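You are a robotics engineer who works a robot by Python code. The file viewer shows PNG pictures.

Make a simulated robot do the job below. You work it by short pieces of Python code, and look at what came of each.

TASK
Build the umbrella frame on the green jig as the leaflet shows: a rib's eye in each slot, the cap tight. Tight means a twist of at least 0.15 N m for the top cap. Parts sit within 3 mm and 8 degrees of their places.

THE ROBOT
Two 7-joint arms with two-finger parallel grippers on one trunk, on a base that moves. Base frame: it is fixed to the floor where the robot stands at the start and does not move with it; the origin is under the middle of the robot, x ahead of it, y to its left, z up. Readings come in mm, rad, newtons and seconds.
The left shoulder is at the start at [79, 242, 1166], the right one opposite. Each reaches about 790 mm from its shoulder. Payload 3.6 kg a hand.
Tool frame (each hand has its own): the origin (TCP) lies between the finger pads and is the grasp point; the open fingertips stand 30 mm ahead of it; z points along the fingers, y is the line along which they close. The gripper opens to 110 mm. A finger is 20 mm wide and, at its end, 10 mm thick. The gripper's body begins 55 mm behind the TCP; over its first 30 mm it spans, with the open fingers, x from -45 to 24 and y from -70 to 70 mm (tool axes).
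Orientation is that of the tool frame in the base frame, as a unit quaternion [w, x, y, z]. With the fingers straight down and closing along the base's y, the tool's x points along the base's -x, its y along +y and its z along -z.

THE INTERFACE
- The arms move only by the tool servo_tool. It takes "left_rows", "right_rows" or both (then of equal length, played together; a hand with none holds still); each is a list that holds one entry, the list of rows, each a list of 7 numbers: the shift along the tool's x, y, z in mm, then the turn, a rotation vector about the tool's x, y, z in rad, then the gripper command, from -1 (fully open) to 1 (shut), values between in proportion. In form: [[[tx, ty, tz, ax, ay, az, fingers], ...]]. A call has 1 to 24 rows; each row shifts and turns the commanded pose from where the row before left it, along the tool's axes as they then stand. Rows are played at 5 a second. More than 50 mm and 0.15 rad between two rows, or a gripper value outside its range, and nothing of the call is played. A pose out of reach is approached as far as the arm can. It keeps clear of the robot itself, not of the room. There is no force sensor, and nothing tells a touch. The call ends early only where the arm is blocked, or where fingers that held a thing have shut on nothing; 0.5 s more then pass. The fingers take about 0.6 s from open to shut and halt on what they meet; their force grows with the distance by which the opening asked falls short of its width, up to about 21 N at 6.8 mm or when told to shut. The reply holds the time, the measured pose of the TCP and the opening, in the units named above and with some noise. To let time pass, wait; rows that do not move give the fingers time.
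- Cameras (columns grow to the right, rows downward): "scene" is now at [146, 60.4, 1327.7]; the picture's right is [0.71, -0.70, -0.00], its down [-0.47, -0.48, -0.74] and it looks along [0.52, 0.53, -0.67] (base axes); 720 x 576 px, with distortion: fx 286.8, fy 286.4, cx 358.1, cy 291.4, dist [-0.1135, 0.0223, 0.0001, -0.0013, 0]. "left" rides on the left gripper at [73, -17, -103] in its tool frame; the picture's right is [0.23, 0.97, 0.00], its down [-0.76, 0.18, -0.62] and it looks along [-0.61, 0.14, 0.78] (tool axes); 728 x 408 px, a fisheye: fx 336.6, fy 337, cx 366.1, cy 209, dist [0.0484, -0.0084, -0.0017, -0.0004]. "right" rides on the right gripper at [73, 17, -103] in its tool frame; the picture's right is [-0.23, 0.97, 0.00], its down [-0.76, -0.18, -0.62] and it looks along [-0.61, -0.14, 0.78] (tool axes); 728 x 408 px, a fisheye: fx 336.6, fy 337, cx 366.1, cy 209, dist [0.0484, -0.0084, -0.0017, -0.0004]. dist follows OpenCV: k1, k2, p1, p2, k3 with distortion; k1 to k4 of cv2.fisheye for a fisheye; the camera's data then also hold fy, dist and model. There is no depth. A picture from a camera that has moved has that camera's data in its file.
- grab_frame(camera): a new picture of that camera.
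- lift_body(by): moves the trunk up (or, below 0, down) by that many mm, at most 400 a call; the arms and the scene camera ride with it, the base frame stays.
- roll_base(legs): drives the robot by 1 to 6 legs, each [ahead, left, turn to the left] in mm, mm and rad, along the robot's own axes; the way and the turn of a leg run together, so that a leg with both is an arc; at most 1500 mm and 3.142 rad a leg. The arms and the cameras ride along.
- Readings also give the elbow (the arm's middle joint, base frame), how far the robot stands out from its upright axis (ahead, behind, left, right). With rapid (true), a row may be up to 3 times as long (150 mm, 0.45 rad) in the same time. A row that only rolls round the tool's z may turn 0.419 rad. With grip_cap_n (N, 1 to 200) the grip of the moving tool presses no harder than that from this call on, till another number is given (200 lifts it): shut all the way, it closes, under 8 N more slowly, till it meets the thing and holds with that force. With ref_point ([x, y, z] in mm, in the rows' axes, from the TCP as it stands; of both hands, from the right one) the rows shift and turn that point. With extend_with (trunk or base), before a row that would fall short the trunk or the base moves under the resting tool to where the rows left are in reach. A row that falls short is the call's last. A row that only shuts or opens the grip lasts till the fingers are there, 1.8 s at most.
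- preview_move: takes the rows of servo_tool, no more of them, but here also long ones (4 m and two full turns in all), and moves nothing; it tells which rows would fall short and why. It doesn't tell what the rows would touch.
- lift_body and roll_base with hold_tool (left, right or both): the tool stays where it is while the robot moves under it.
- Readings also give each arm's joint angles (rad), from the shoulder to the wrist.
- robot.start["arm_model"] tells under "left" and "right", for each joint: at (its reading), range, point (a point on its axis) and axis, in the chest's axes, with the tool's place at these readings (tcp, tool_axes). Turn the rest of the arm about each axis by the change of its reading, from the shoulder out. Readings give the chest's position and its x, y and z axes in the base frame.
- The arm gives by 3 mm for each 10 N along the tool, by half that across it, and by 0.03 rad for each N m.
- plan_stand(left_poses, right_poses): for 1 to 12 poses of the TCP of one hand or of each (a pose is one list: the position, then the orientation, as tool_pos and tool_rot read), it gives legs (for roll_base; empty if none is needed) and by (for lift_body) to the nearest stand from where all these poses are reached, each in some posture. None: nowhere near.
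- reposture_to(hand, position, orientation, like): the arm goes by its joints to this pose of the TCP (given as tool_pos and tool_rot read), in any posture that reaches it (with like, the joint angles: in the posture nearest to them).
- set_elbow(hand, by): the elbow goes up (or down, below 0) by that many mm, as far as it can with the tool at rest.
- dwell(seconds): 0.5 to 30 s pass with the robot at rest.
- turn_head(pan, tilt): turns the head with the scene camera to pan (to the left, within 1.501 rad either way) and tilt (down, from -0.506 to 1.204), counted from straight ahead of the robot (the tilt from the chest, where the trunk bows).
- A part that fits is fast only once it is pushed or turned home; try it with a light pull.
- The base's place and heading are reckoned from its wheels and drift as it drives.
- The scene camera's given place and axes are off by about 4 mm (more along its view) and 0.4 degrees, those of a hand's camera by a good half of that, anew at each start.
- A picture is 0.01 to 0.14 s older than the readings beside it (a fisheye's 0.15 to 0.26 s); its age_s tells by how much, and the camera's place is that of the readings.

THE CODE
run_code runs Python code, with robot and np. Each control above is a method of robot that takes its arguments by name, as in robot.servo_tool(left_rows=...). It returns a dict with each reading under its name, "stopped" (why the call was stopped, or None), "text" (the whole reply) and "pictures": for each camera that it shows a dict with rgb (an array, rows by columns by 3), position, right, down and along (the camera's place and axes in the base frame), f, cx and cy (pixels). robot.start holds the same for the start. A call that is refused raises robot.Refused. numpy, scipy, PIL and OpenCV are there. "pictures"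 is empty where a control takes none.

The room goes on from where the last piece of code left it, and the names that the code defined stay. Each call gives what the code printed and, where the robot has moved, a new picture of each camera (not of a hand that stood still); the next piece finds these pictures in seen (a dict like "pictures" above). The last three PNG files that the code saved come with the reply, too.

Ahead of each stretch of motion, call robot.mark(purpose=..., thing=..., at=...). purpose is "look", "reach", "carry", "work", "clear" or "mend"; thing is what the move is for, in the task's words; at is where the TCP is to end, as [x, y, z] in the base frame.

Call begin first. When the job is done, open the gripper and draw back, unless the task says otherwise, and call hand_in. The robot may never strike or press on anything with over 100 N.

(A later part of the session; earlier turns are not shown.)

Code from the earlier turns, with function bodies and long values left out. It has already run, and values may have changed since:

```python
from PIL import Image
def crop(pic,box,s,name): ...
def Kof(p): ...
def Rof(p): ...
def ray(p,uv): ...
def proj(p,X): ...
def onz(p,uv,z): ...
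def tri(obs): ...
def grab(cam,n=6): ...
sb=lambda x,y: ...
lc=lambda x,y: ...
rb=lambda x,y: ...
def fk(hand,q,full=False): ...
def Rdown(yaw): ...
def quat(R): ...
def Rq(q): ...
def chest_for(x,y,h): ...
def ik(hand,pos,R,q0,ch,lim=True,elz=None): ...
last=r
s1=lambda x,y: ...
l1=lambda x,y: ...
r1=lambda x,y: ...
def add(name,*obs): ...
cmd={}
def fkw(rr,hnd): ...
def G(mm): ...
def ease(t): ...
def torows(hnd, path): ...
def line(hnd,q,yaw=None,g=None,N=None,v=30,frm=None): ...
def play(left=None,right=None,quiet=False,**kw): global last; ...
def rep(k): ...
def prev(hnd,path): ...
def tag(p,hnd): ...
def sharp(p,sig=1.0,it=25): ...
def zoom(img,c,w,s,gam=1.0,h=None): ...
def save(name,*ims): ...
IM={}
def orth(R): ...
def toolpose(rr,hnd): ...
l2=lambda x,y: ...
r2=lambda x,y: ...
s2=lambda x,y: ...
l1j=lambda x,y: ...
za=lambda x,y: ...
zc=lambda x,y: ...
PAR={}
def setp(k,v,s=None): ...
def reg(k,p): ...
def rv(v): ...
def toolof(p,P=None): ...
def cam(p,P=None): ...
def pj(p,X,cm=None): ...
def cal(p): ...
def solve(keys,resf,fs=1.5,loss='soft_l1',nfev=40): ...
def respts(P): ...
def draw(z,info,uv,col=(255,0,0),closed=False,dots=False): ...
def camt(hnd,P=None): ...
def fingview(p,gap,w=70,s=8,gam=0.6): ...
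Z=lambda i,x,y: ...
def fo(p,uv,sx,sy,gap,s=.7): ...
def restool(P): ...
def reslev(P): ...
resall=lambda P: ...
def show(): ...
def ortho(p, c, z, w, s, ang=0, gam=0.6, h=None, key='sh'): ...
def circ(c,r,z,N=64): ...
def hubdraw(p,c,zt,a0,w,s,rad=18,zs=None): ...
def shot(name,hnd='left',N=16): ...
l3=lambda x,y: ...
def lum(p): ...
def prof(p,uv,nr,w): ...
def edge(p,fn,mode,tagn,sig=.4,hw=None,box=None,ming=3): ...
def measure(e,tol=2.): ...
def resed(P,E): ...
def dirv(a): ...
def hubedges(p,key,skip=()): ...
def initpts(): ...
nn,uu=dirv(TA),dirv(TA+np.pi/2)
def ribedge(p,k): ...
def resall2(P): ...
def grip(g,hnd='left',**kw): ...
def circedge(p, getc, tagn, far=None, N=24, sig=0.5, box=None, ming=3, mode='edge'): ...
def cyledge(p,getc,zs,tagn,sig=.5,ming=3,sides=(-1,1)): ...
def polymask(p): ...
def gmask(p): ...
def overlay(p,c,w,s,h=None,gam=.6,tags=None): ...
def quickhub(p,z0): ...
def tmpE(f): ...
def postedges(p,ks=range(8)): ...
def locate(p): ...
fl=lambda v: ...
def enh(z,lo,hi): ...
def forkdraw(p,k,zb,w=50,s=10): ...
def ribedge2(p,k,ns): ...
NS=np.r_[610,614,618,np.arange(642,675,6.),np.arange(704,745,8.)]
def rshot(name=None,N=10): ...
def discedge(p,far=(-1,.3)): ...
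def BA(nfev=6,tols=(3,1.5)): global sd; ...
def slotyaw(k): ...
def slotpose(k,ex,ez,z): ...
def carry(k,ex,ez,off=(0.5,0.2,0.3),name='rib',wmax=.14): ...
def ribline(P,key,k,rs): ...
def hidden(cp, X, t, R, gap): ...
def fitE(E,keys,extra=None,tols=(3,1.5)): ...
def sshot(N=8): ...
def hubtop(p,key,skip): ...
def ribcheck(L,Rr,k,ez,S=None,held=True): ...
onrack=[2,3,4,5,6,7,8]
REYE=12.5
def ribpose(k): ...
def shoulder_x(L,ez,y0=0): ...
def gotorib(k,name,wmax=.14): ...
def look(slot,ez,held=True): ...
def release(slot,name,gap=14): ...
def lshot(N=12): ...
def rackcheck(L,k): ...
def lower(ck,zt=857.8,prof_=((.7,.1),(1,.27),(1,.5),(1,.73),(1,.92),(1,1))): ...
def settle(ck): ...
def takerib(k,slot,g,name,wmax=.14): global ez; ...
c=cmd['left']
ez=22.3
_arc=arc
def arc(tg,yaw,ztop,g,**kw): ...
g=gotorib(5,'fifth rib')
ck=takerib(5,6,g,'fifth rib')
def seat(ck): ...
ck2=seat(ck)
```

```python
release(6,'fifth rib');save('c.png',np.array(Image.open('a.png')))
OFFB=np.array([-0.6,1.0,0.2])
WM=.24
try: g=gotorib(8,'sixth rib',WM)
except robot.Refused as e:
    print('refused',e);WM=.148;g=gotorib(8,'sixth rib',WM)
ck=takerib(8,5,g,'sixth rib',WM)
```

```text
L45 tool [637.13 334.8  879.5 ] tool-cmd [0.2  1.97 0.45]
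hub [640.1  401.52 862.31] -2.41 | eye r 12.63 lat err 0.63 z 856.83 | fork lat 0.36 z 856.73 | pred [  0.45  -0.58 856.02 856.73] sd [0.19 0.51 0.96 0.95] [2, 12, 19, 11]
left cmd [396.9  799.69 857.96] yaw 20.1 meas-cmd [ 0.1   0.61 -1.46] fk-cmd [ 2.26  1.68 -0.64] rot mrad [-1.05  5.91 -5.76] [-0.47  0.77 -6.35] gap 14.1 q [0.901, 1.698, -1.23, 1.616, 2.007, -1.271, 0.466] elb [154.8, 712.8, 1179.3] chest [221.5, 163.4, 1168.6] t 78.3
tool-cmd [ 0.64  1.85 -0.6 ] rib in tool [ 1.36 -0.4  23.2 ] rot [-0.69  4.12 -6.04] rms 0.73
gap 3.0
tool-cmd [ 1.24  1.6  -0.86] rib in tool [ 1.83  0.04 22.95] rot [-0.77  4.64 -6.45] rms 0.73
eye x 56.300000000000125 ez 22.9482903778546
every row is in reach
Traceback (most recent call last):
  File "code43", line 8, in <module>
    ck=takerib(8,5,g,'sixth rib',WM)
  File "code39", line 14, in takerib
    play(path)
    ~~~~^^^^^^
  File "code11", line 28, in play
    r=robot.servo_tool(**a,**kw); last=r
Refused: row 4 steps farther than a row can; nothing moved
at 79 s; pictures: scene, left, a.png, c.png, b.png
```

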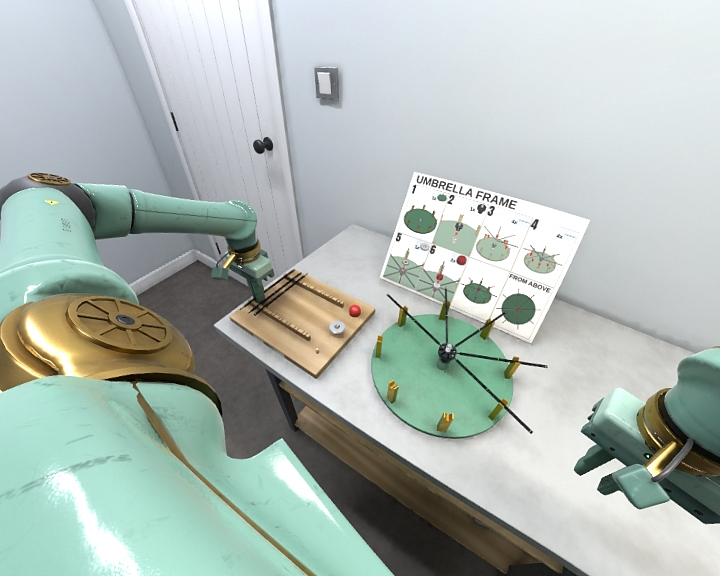

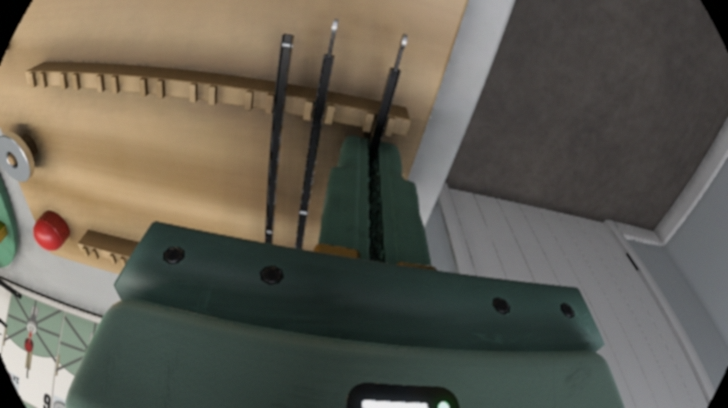

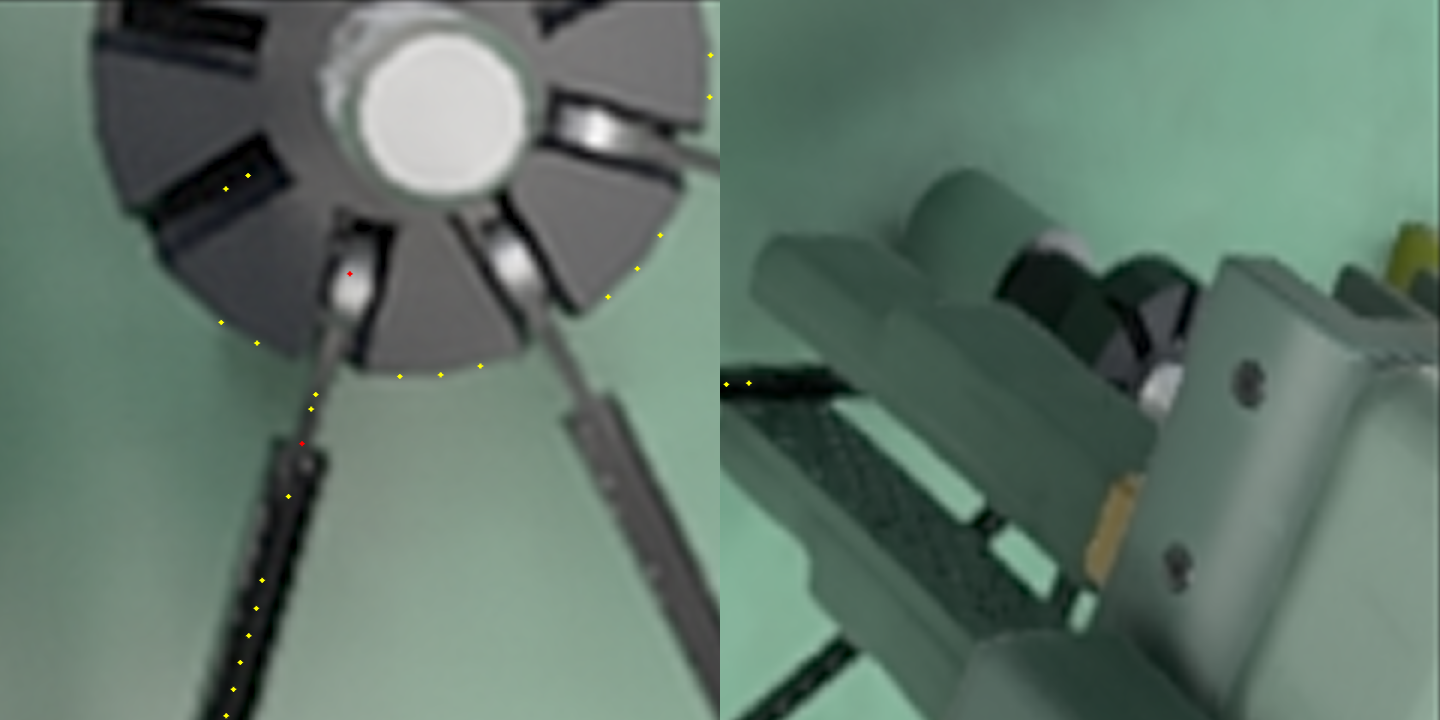

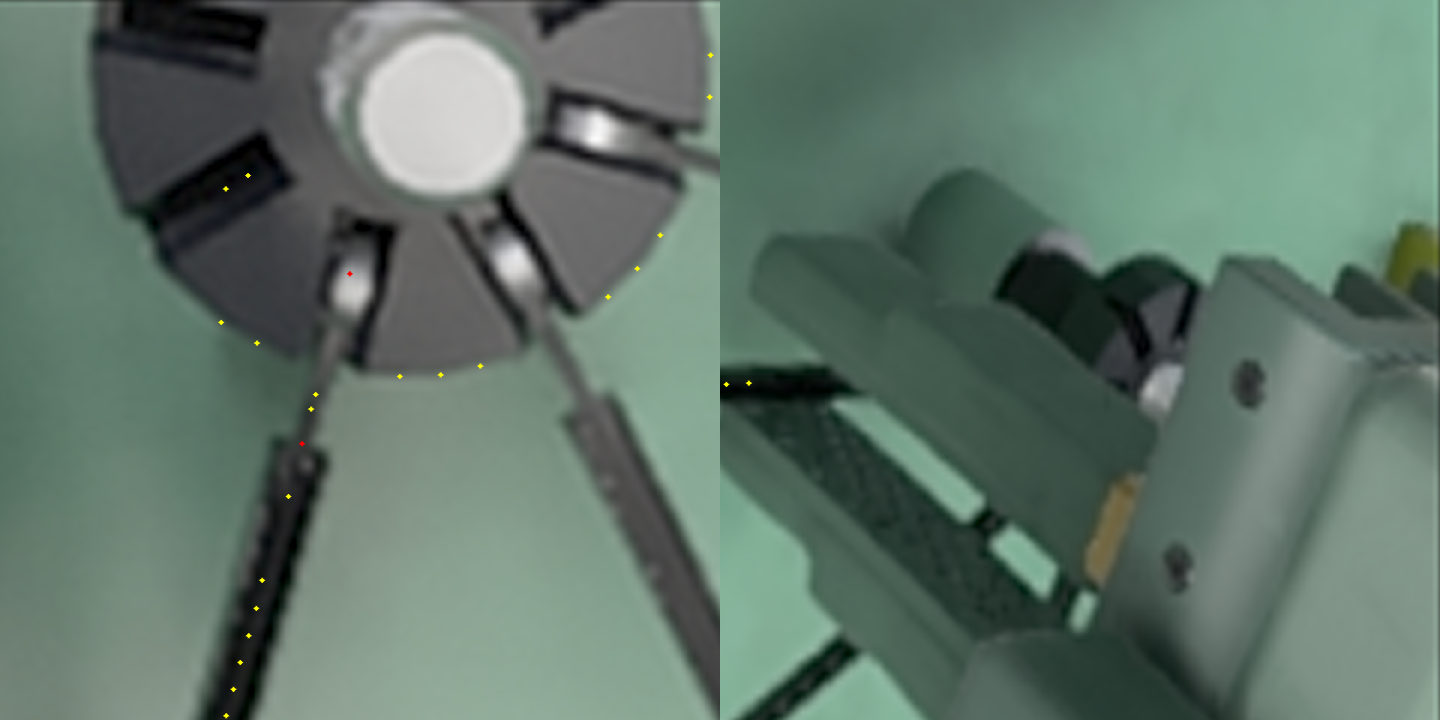

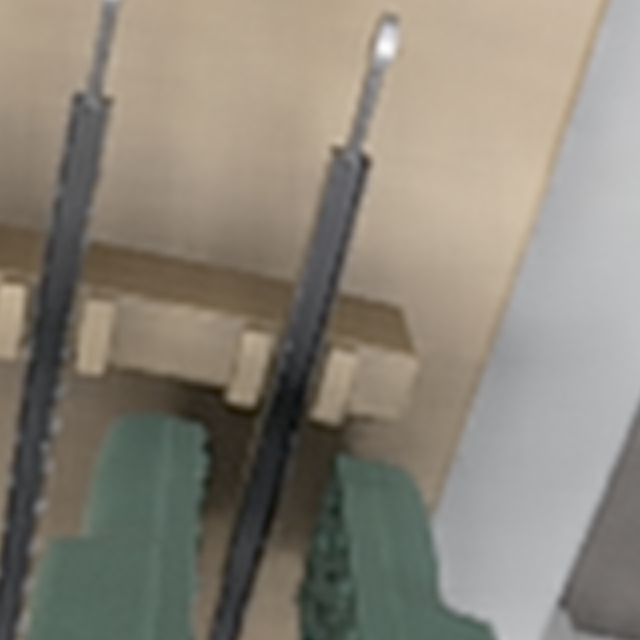

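```python
WM=.148
LA=lshot(16);t,R=toolof(LA);print(PAR['rib6'],PAR['rib7'])
old={k:PAR[k].copy() for k in('rib6','rib7')}
E=tmpE(lambda:[ribedge2(LA,j,NS) for j in(6,7)])
for e in E: e['hw']=1.8
fitE(E,['rib6','rib7'],tols=(4,2,1.5));print(PAR['rib6'],PAR['rib7'],[np.median(e['w'][e['ok']]) for e in E]);IM.pop(LA['name'])
for k in old: PAR[k]=np.full(2,np.mean(PAR[k]*[1.4,.6]))
play(carry(5,56.3,ez,off=(.3,1.0,.3),name='sixth rib',wmax=WM));ck=look(5,ez)
```

```text
[572.86 572.85] [589.49 589.5 ]
[572.69 571.51] [589.12 588.57] [np.float64(4.129312991024476), np.float64(3.688662881435051)]
left cmd [588.84 354.14 891.15] yaw -137.3 meas-cmd [-1.64 -0.24 -0.15] fk-cmd [-1.72 -1.69  0.24] rot mrad [-2.59  1.13  0.12] [-3.55  2.35 -3.32] gap 3.0 q [1.176, 0.574, -1.157, 1.906, 1.962, -2.244, -0.555] elb [420.8, 582.6, 1030.4] chest [221.2, 161.6, 1169.4] t 84.9
L49 tool [588.76 354.17 891.46] tool-cmd [-0.08  0.03  0.32]
hub [639.29 401.56 862.31] -2.49 | eye r 13.06 lat err 0.73 z 868.62 | fork lat 0.89 z 867.60 | pred [  0.51   0.33 868.38 868.68] sd [0.2  0.25 1.21 0.64] [0, 14, 10, 16]
at 85 s; pictures: scene, left, a.png
```

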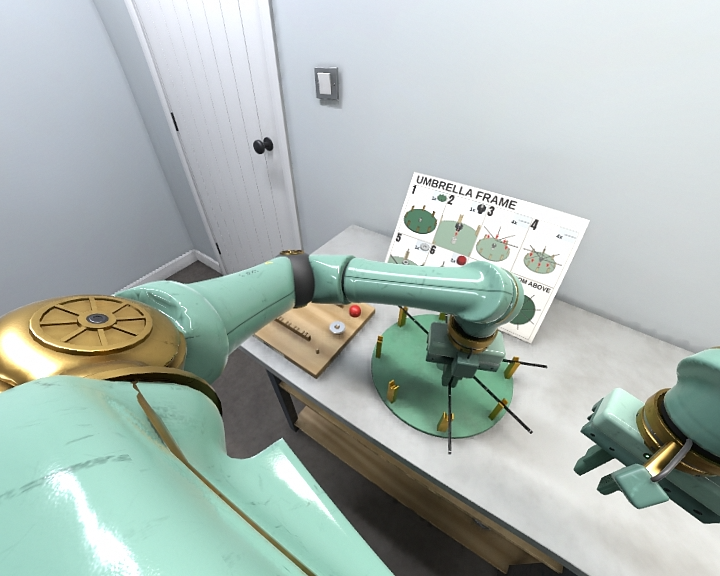

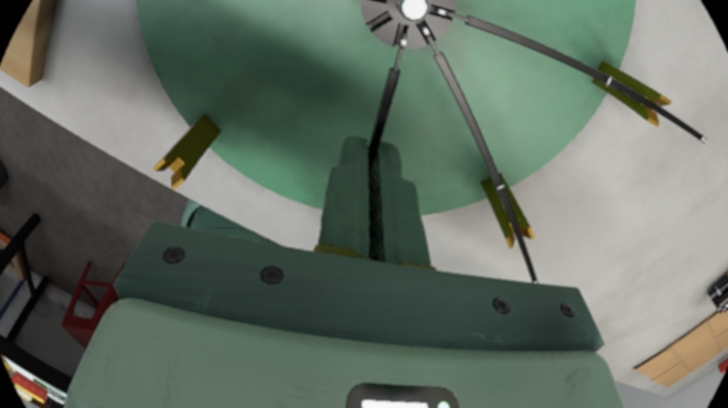

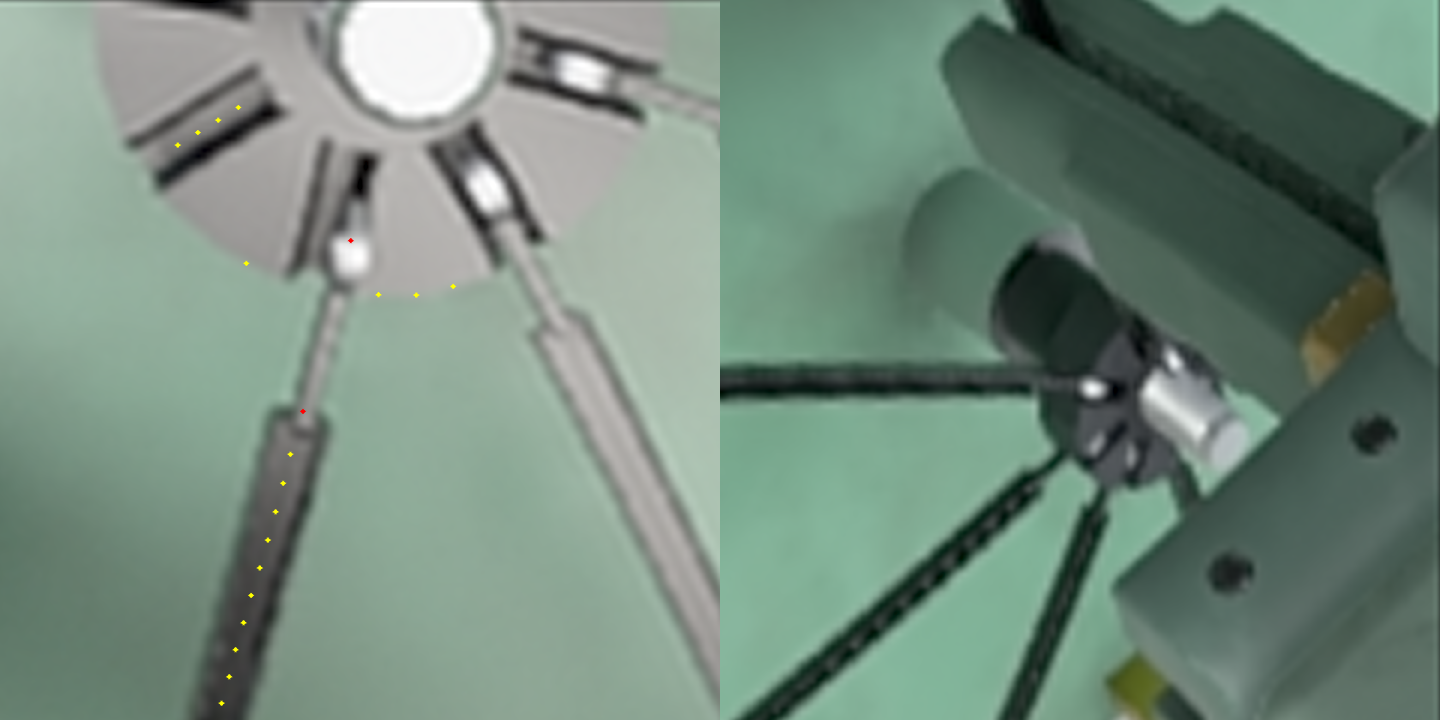

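```python
_hubtop=hubtop
def hubtop(p,key,skip): return _hubtop(p,key,skip[-1:])
ck=look(5,ez);ck2=seat(ck)
```

```text
L50 tool [588.77 354.19 891.4 ] tool-cmd [-0.07  0.04  0.25]
hub [639.63 401.73 862.31] -1.74 | eye r 13.42 lat err 0.44 z 868.53 | fork lat 0.97 z 867.72 | pred [  0.52   0.32 868.29 868.63] sd [0.2  0.24 1.21 0.64] [0, 14, 10, 17]
left cmd [589.1  355.21 880.41] yaw -137.5 meas-cmd [-0.2  -0.31 -0.31] fk-cmd [-1.34 -2.19  0.08] rot mrad [-1.86 -0.73  3.11] [-3.2   1.22 -0.86] gap 3.0 q [1.133, 0.565, -1.133, 1.895, 1.925, -2.25, -0.574] elb [418.2, 585.1, 1018.7] chest [221.4, 161.6, 1168.9] t 86.4
L51 tool [589.72 355.47 880.65] tool-cmd [0.62 0.26 0.23]
hub [639.47 401.45 862.31] -1.39 | eye r 11.41 lat err 0.17 z 857.80 | fork lat 0.23 z 857.29 | pred [  0.26  -0.01 857.66 857.74] sd [0.2  0.25 1.21 0.66] [0, 13, 9, 18]
at 86 s; pictures: scene, left, a.png
```

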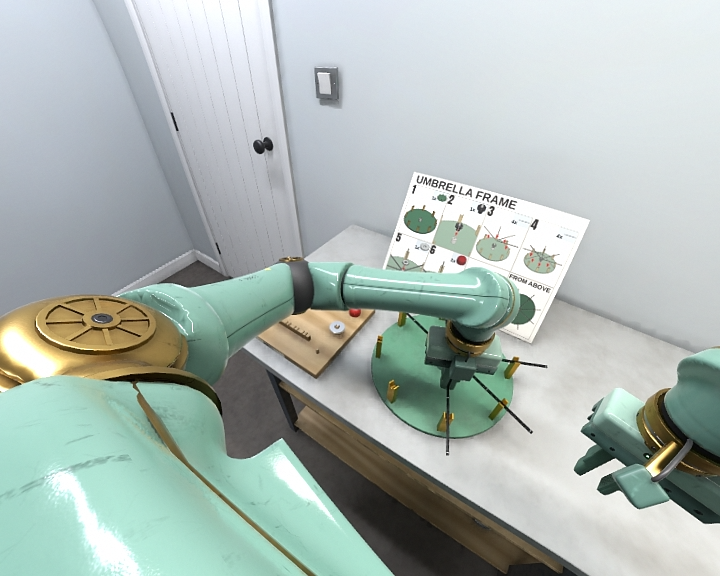

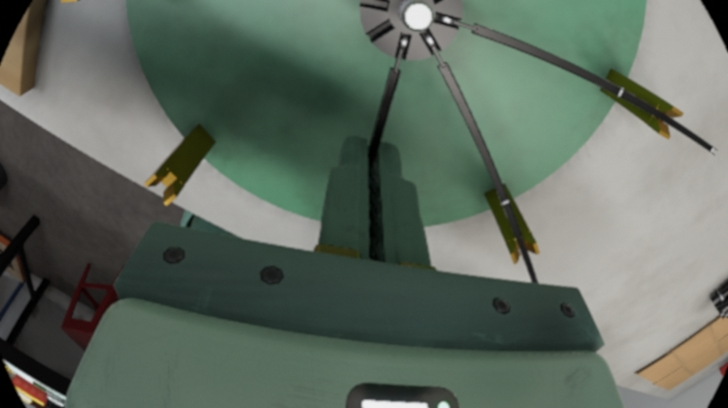

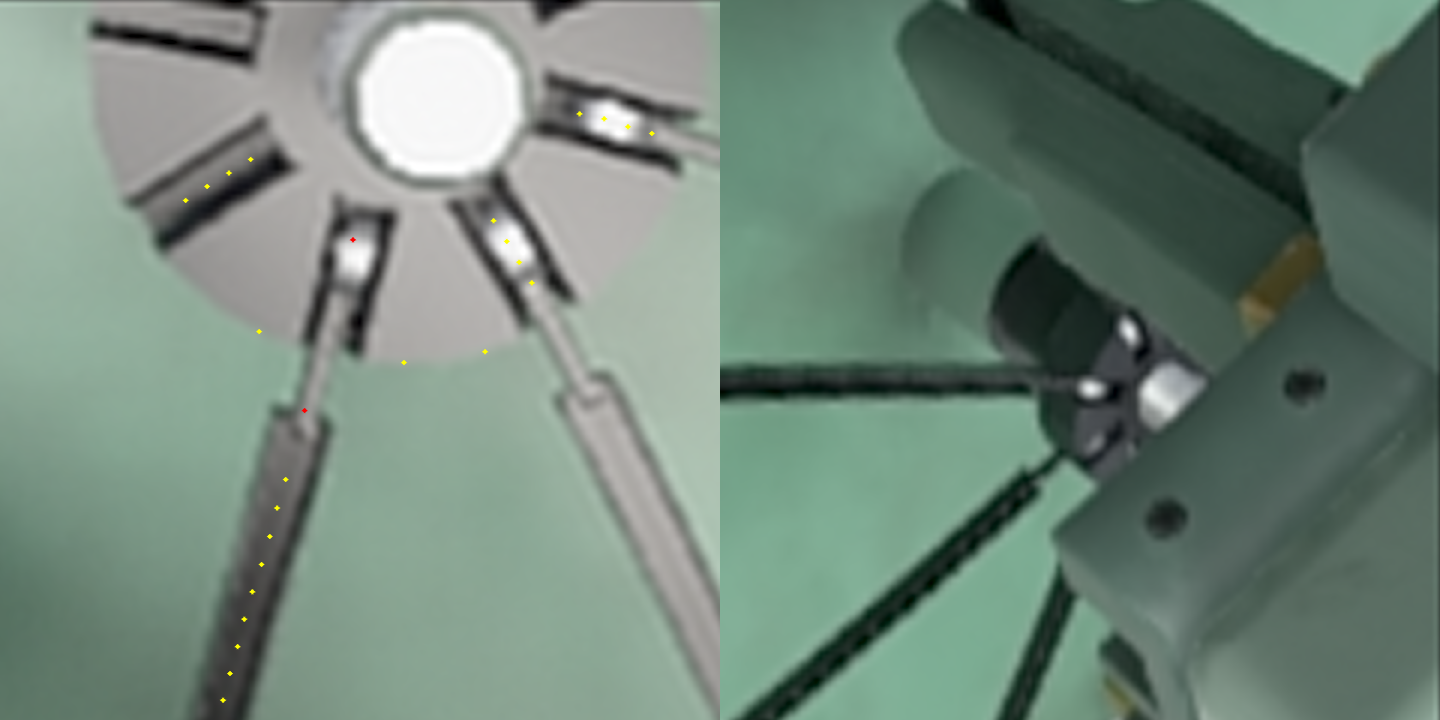

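```python
settle(ck2);release(5,'sixth rib');save('c.png',np.array(Image.open('a.png')))
tg,yg=ribpose(7);robot.mark(purpose='reach',thing='seventh rib',at=fl(tg))
OFFB=np.array([0.5,1.5,0.])
play(arc(tg-OFFB+0.65*uu+[0,0,12],yg+.003,925,None,up=20,dn=12,wmax=WM,gfn=lambda s:G(14) if s<.1 else G(8)))
L=lshot();g=rackcheck(L,7)
def fingerfoot(L,gap):
    t,R=toolof(L);z,i=zoom(L['sh'],(370,110),200,5,.6)
    for sg in(-1,1):
        X=np.array([t+R@[x,sg*(gap/2+y),30] for x,y in((10,0),(10,10),(-10,10),(-10,0))]);X[:,2]=834.2;draw(z,i,pj(L,X),closed=True)
    save('b.png',z)
fingerfoot(L,last['left_finger_gap'])
```

```text
L52 tool [588.87 354.21 879.88] tool-cmd [ 0.57 -0.26 -0.43]
hub [640.26 401.59 862.31] -1.39 | eye r 12.78 lat err 0.21 z 857.25 | fork lat 0.31 z 857.04 | pred [  0.89  -0.14 856.85 857.03] sd [0.23 0.25 1.42 0.67] [0, 14, 10, 18]
left cmd [404.44 775.74 870.16] yaw 20.4 meas-cmd [ 2.76  0.26 -0.06] fk-cmd [ 2.07 -0.27  0.98] rot mrad [ 0.35 -1.97 -1.58] [ 1.65 -3.63 -3.89] gap 8.0 q [0.934, 1.719, -1.22, 1.723, 1.981, -1.311, 0.586] elb [151.6, 713.9, 1184.0] chest [221.2, 161.8, 1168.9] t 93.6
tool-cmd [1.53 0.87 0.86] rib in tool [ 0.85  0.28 36.85] rot [ 1.26 -2.46 -4.67] rms 0.48
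at 94 s; pictures: scene, left, a.png, c.png, b.png
```

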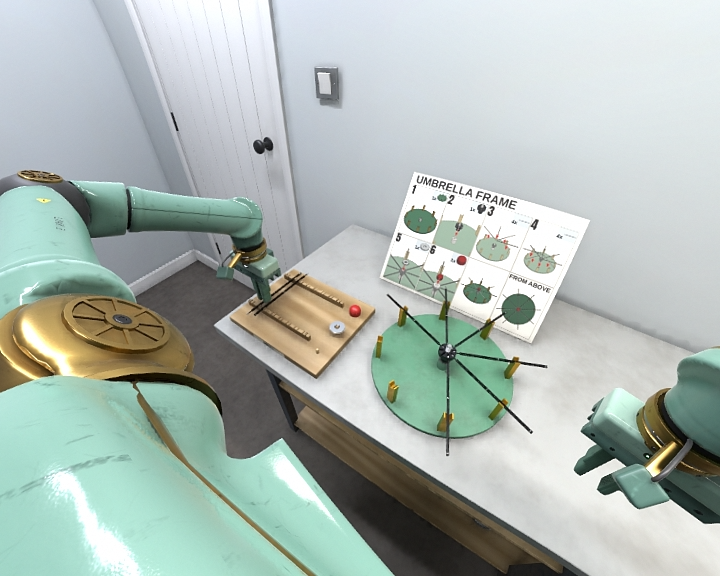

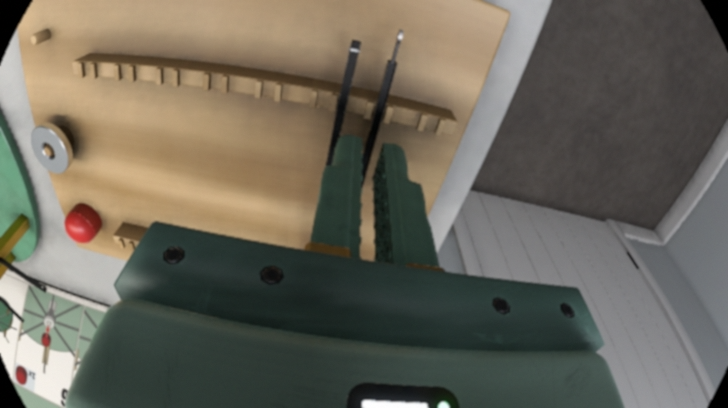

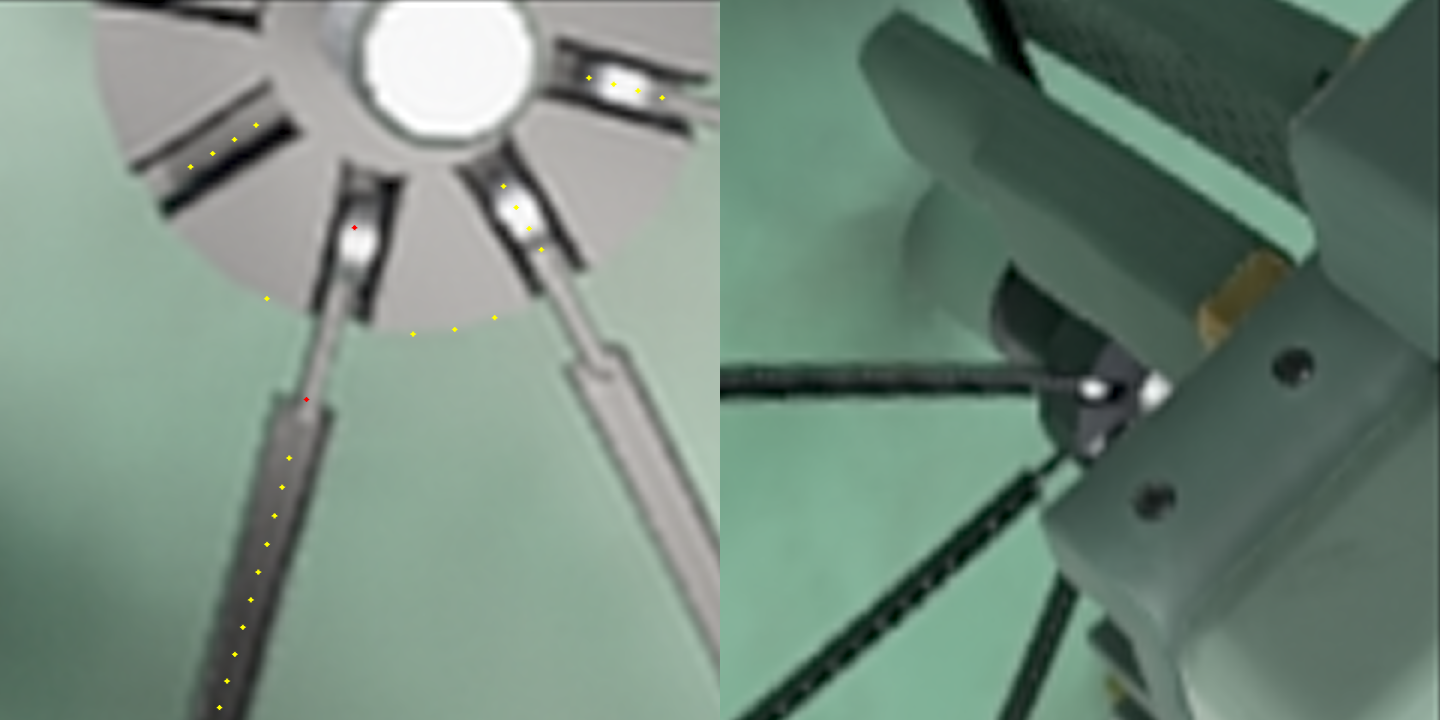

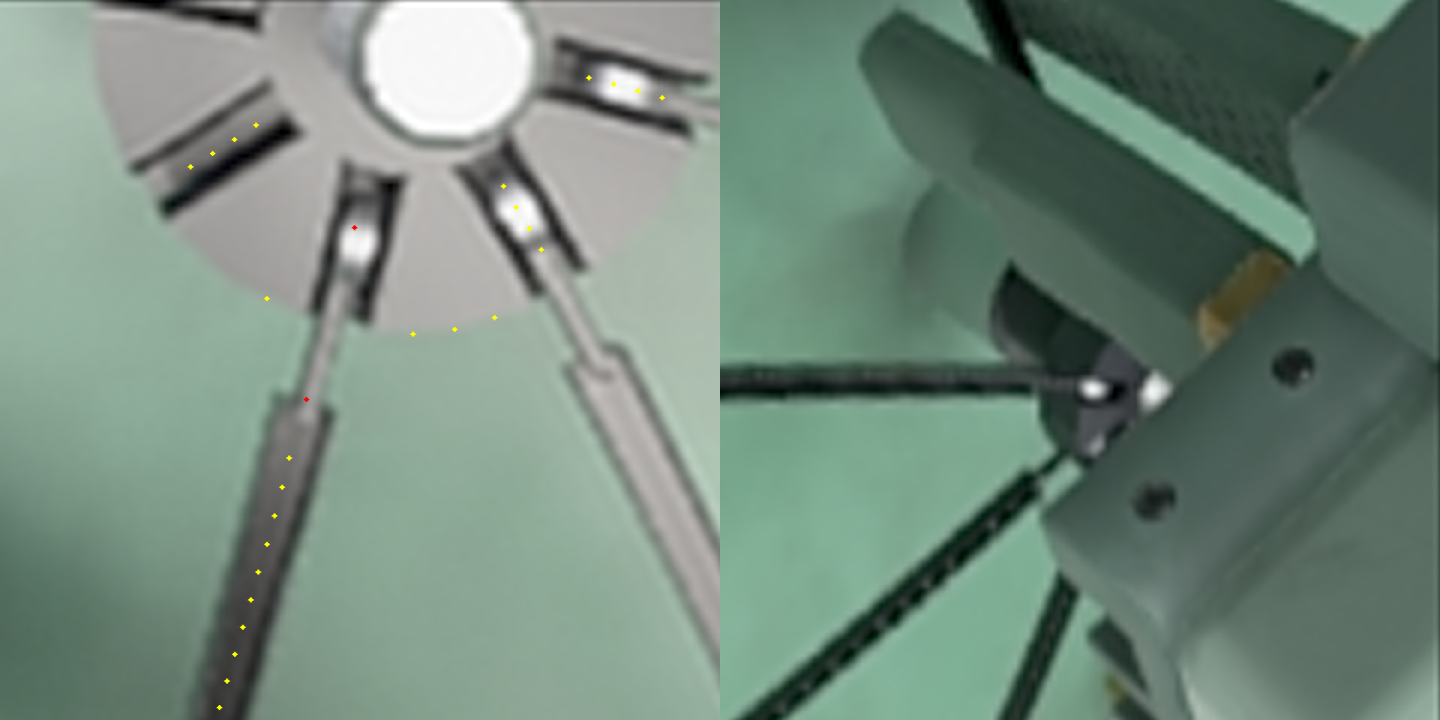

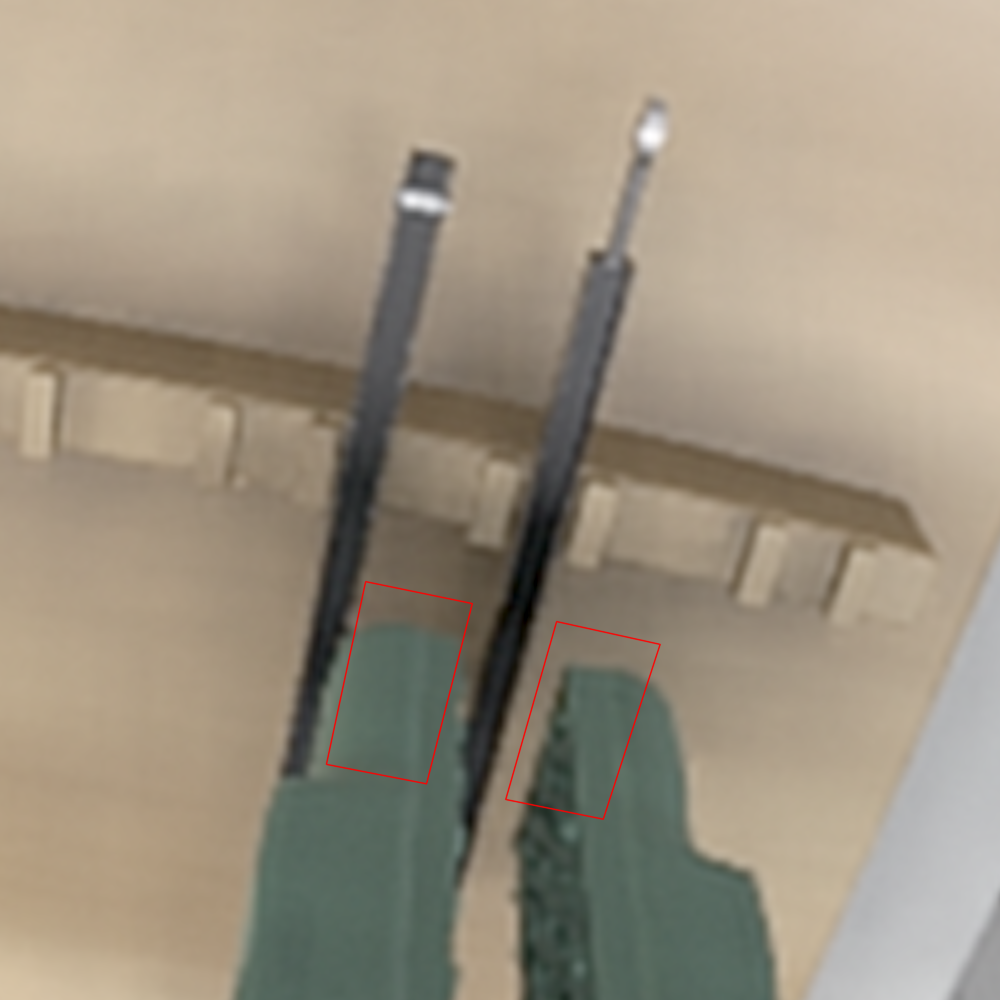

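```python
c=cmd['left'];play([(c['p']+0.9*uu*s-[0,0,d],c['yaw'],c['g']) for s,d in((.8,1.5),(1,4),(1,7.5),(1,11),(1,12.3))])
L=lshot();g=rackcheck(L,7);fingerfoot(L,8)
def takerib(k,slot,g,name,wmax=.148,**kw):
    global ez
    assert abs(g[1])<3 and 21<g[2]<26.5 and not last['stopped']
    c=cmd['left'];p1=c['p']+Rdown(c['yaw'])[:,1]*g[1]*.7;mv=abs(g[1])>1.3
    play([(p1,c['yaw'],c['g'])]*int(mv)+[(p1 if mv else c['p'],c['yaw'],1.0)],quiet=True)
    print('gap',last['left_finger_gap']);assert 2<last['left_finger_gap']<4.5
    onrack.remove(k)
    L=lshot(8);ez=rackcheck(L,k)[2];ex=shoulder_x(L,ez)+11.4;print('eye x',ex,'ez',ez);assert 50<ex<60
    path=carry(slot,ex,ez,off=(.2,.2,.2),name=name,wmax=wmax);pv=prev('left',path);print(pv,len(path));assert pv.startswith('every')
    play(path,**kw)
    return look(slot,ez)
ck=takerib(7,4,g,'seventh rib',.225,rapid=True)
```

```text
left cmd [404.13 776.58 857.86] yaw 20.4 meas-cmd [1.97 0.82 0.84] fk-cmd [ 1.77 -0.57  1.38] rot mrad [ 0.35 -1.97 -1.58] [ 0.87 -3.71 -3.13] gap 8.0 q [0.92, 1.703, -1.237, 1.707, 1.962, -1.274, 0.572] elb [154.0, 712.7, 1180.8] chest [221.2, 161.8, 1168.9] t 94.8
tool-cmd [1.36 0.95 1.53] rib in tool [ 0.69 -0.72 25.23] rot [ 0.48 -2.97 -3.26] rms 0.37
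gap 3.1
tool-cmd [1.77 0.4  0.86] rib in tool [ 0.92 -0.08 24.56] rot [ 1.82 -4.26 -4.65] rms 0.36
eye x 55.10000000000011 ez 24.558442098298094
every row is in reach 23
left cmd [571.95 404.31 892.86] yaw -182.3 meas-cmd [0.45 0.79 0.64] fk-cmd [-0.51  1.11  3.31] rot mrad [-2.04 -1.96 -7.88] [-2.51 -2.14 -6.42] gap 3.1 q [1.121, 0.73, -1.08, 1.993, 1.979, -2.239, -1.428] elb [383.6, 623.3, 1035.6] chest [221.1, 162.8, 1170.1] t 100.5
L56 tool [573.29 405.62 894.06] tool-cmd [1.34 1.31 1.2 ]
hub [639.02 401.23 862.31] -1.43 | eye r 10.43 lat err -1.56 z 870.79 | fork lat -0.84 z 868.38 | pred [ -0.74  -1.61 869.71 869.22] sd [0.09 0.34 0.42 1.07] [3, 12, 5, 17]
at 100 s; pictures: scene, left, b.png, a.png
```

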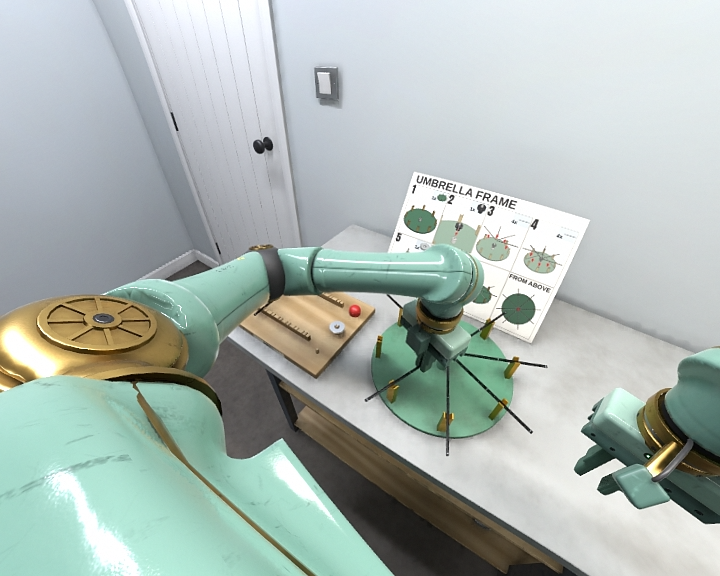

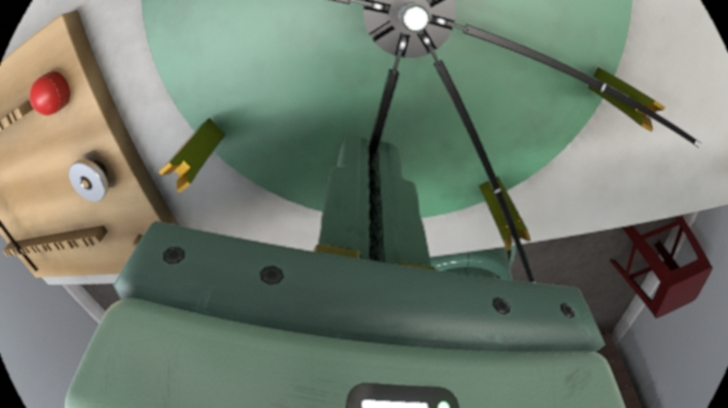

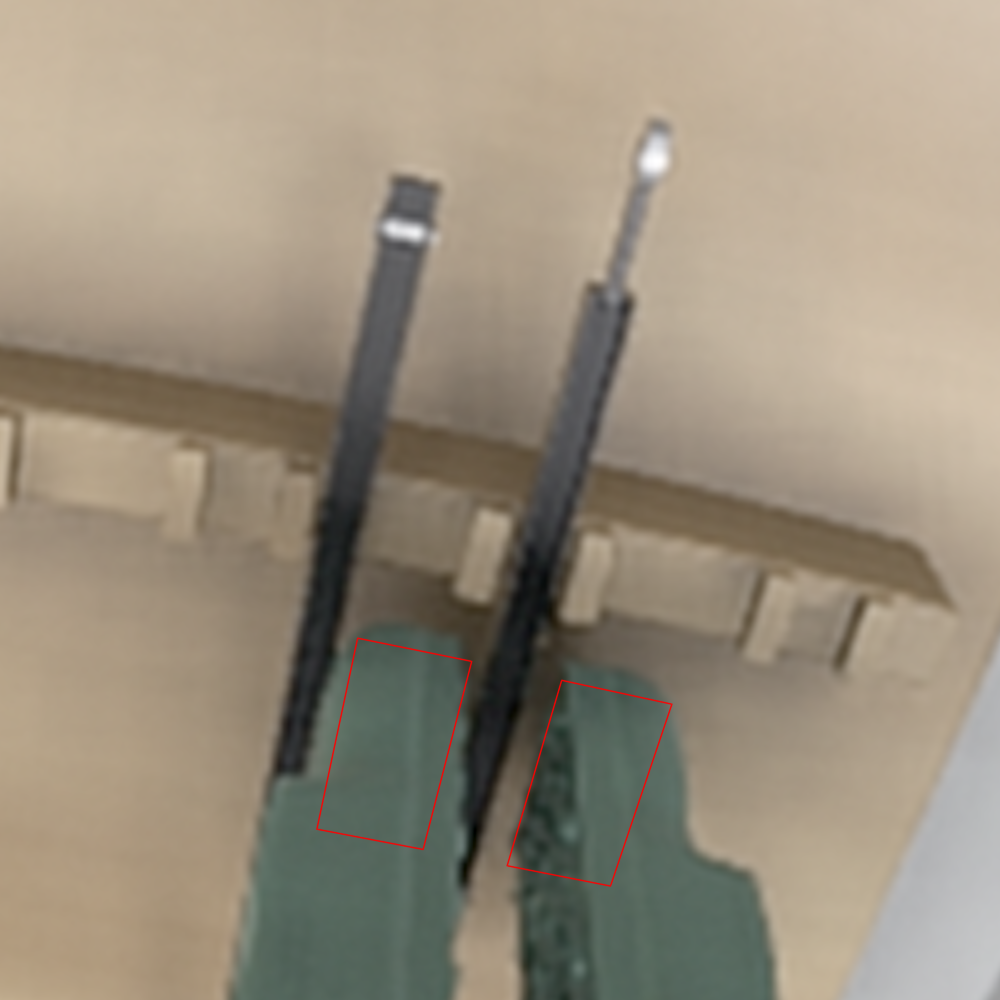

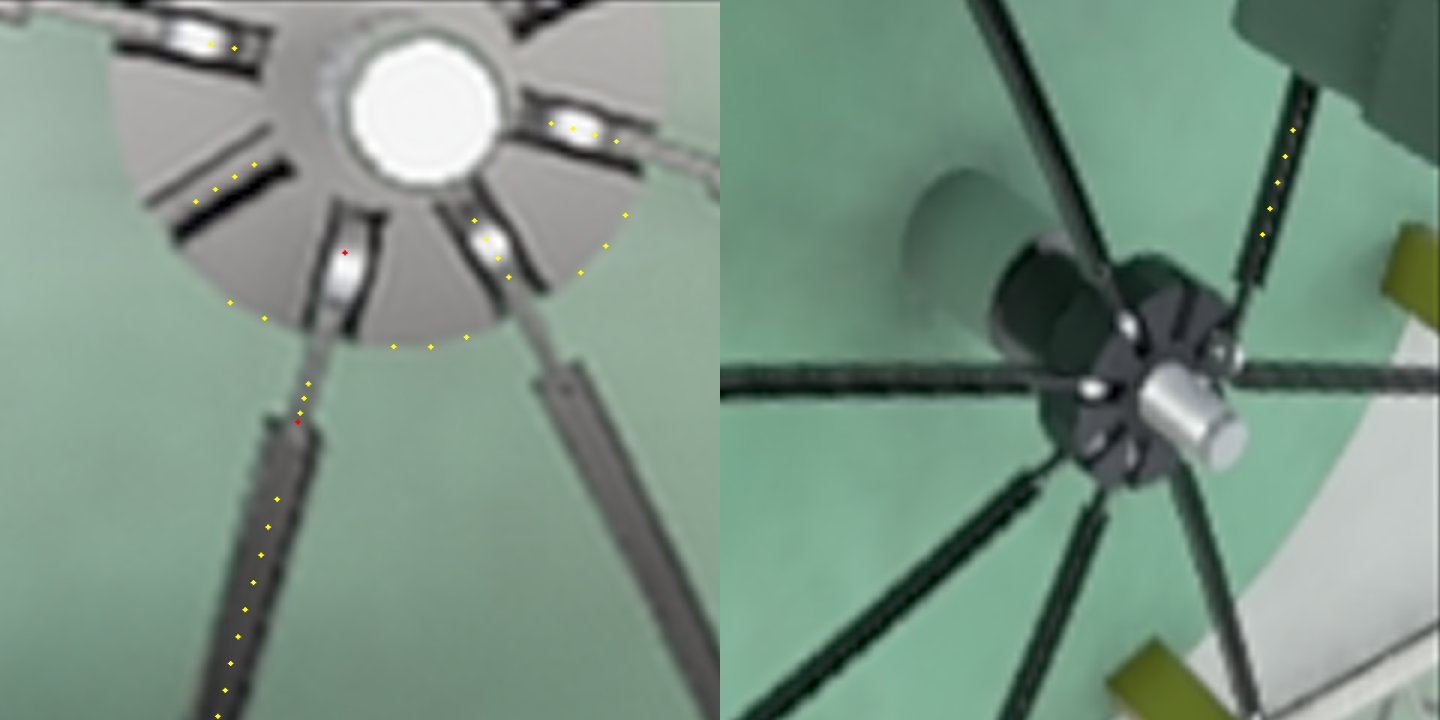

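```python
ck['lat']*=.8;ck['flat']=ck['lat']-.3;ck['re']=REYE+(ck['re']-REYE)*.75;ck['z']=869.9
ck2=seat(ck)
```

```text
left cmd [570.35 403.03 888.96] yaw -182.2 meas-cmd [-1.35  2.37  1.14] fk-cmd [-0.82  0.75  3.03] rot mrad [-2.04 -1.96 -9.58] [-3.39 -2.66 -7.39] gap 3.1 q [1.108, 0.728, -1.08, 1.997, 1.963, -2.232, -1.429] elb [384.1, 620.9, 1030.0] chest [221.0, 162.8, 1170.1] t 101.4
L57 tool [571.36 404.52 890.01] tool-cmd [1.01 1.48 1.05]
hub [639.49 401.25 862.31] -1.59 | eye r 12.90 lat err -0.27 z 866.06 | fork lat 0.17 z 865.80 | pred [  0.35  -0.22 865.62 865.25] sd [0.09 0.31 0.42 1.02] [3, 13, 5, 17]
left cmd [570.63 402.95 880.7 ] yaw -182.3 meas-cmd [1.17 0.75 1.3 ] fk-cmd [-0.98  1.41  3.05] rot mrad [-2.08 -3.96 -7.54] [ 0.72 -2.97 -7.32] gap 3.1 q [1.087, 0.723, -1.079, 1.988, 1.932, -2.222, -1.447] elb [384.3, 620.1, 1023.9] chest [220.9, 163.1, 1170.1] t 102.5
L58 tool [571.77 403.93 884.08] tool-cmd [1.14 0.99 3.38]
hub [640.11 401.15 862.31] -2.27 | eye r 13.12 lat err 0.50 z 860.00 | fork lat 0.75 z 859.27 | pred [  1.05   0.09 859.58 859.44] sd [0.09 0.31 0.42 1.02] [3, 13, 5, 18]
at 103 s; pictures: scene, left, a.png
```

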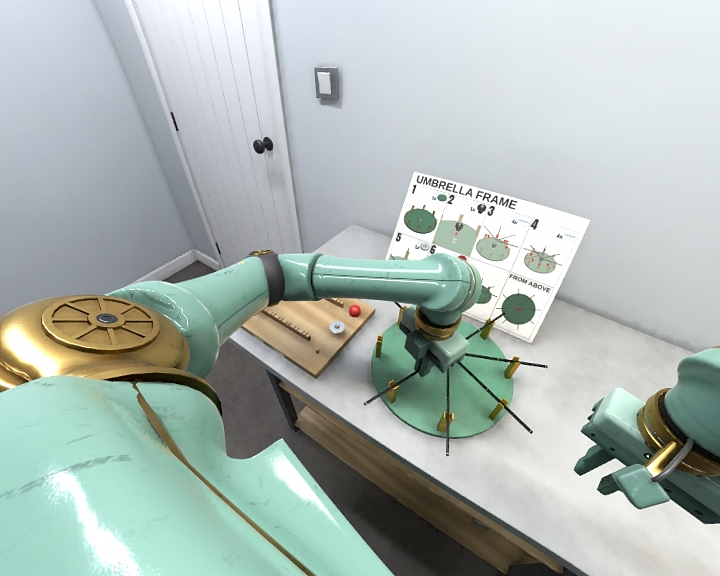

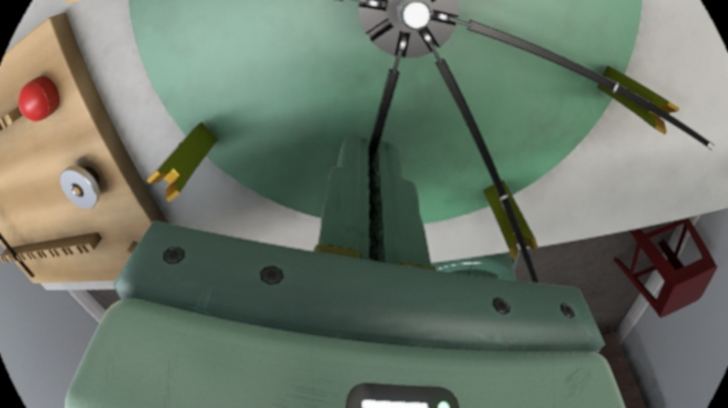

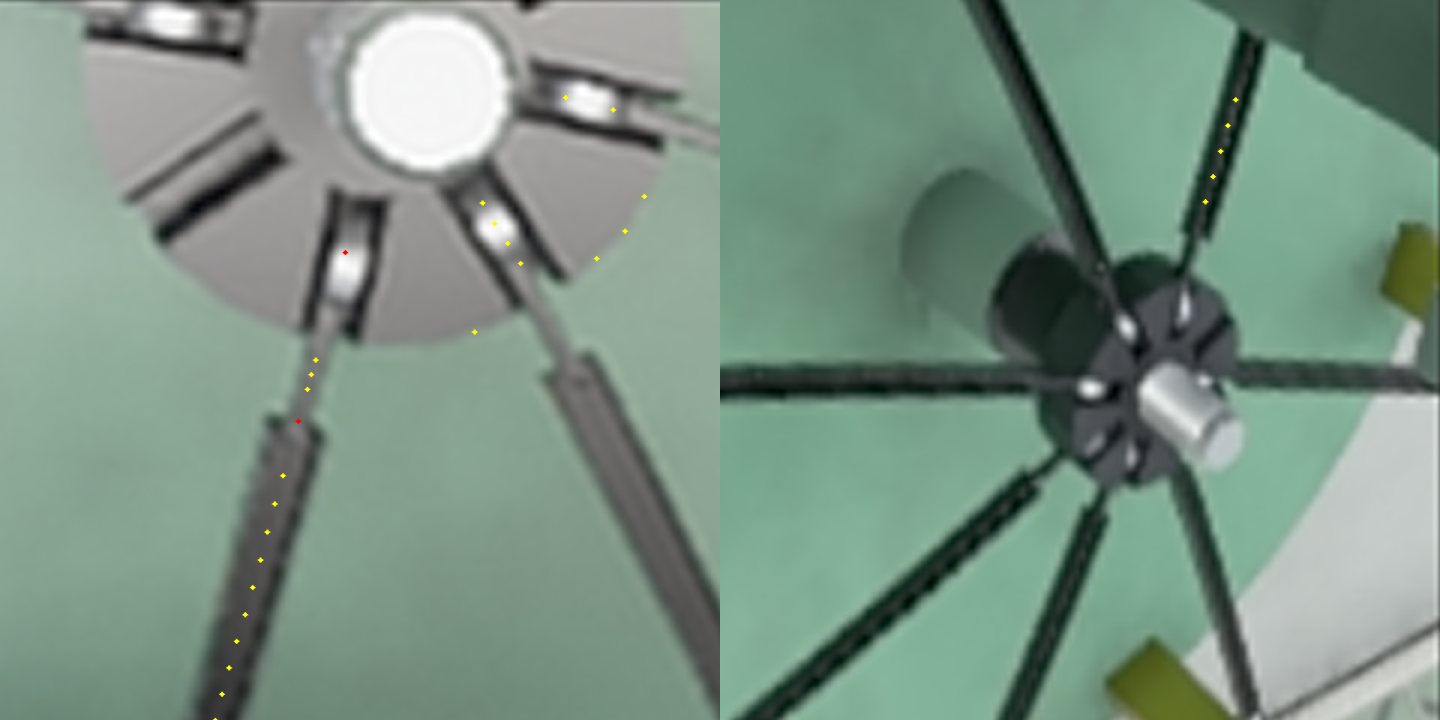

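```python
c=cmd['left'];a=slotyaw(4);dl=-0.7*dirv(a+np.pi/2)-0.3*dirv(a)
play([(c['p']+dl,c['yaw'],1.0),(c['p']+dl-[0,0,.5],c['yaw'],1.0)]);ck2=look(4,ez)
```

```text
left cmd [570.95 403.64 880.2 ] yaw -182.3 meas-cmd [0.65 0.36 1.7 ] fk-cmd [-1.4  -0.07  3.93] rot mrad [-2.08 -3.96 -7.54] [-3.74 -5.58 -6.56] gap 3.1 q [1.084, 0.724, -1.075, 1.99, 1.929, -2.217, -1.45] elb [382.2, 622.0, 1024.5] chest [220.7, 162.7, 1170.1] t 103.1
L59 tool [571.61 403.96 882.05] tool-cmd [0.66 0.33 1.85]
hub [639.43 401.49 862.31] -2.66 | eye r 12.73 lat err 1.10 z 857.15 | fork lat 0.47 z 858.53 | pred [  1.1    0.06 857.69 857.24] sd [0.09 0.31 0.43 1.03] [3, 13, 5, 17]
at 103 s; pictures: scene, a.png
```

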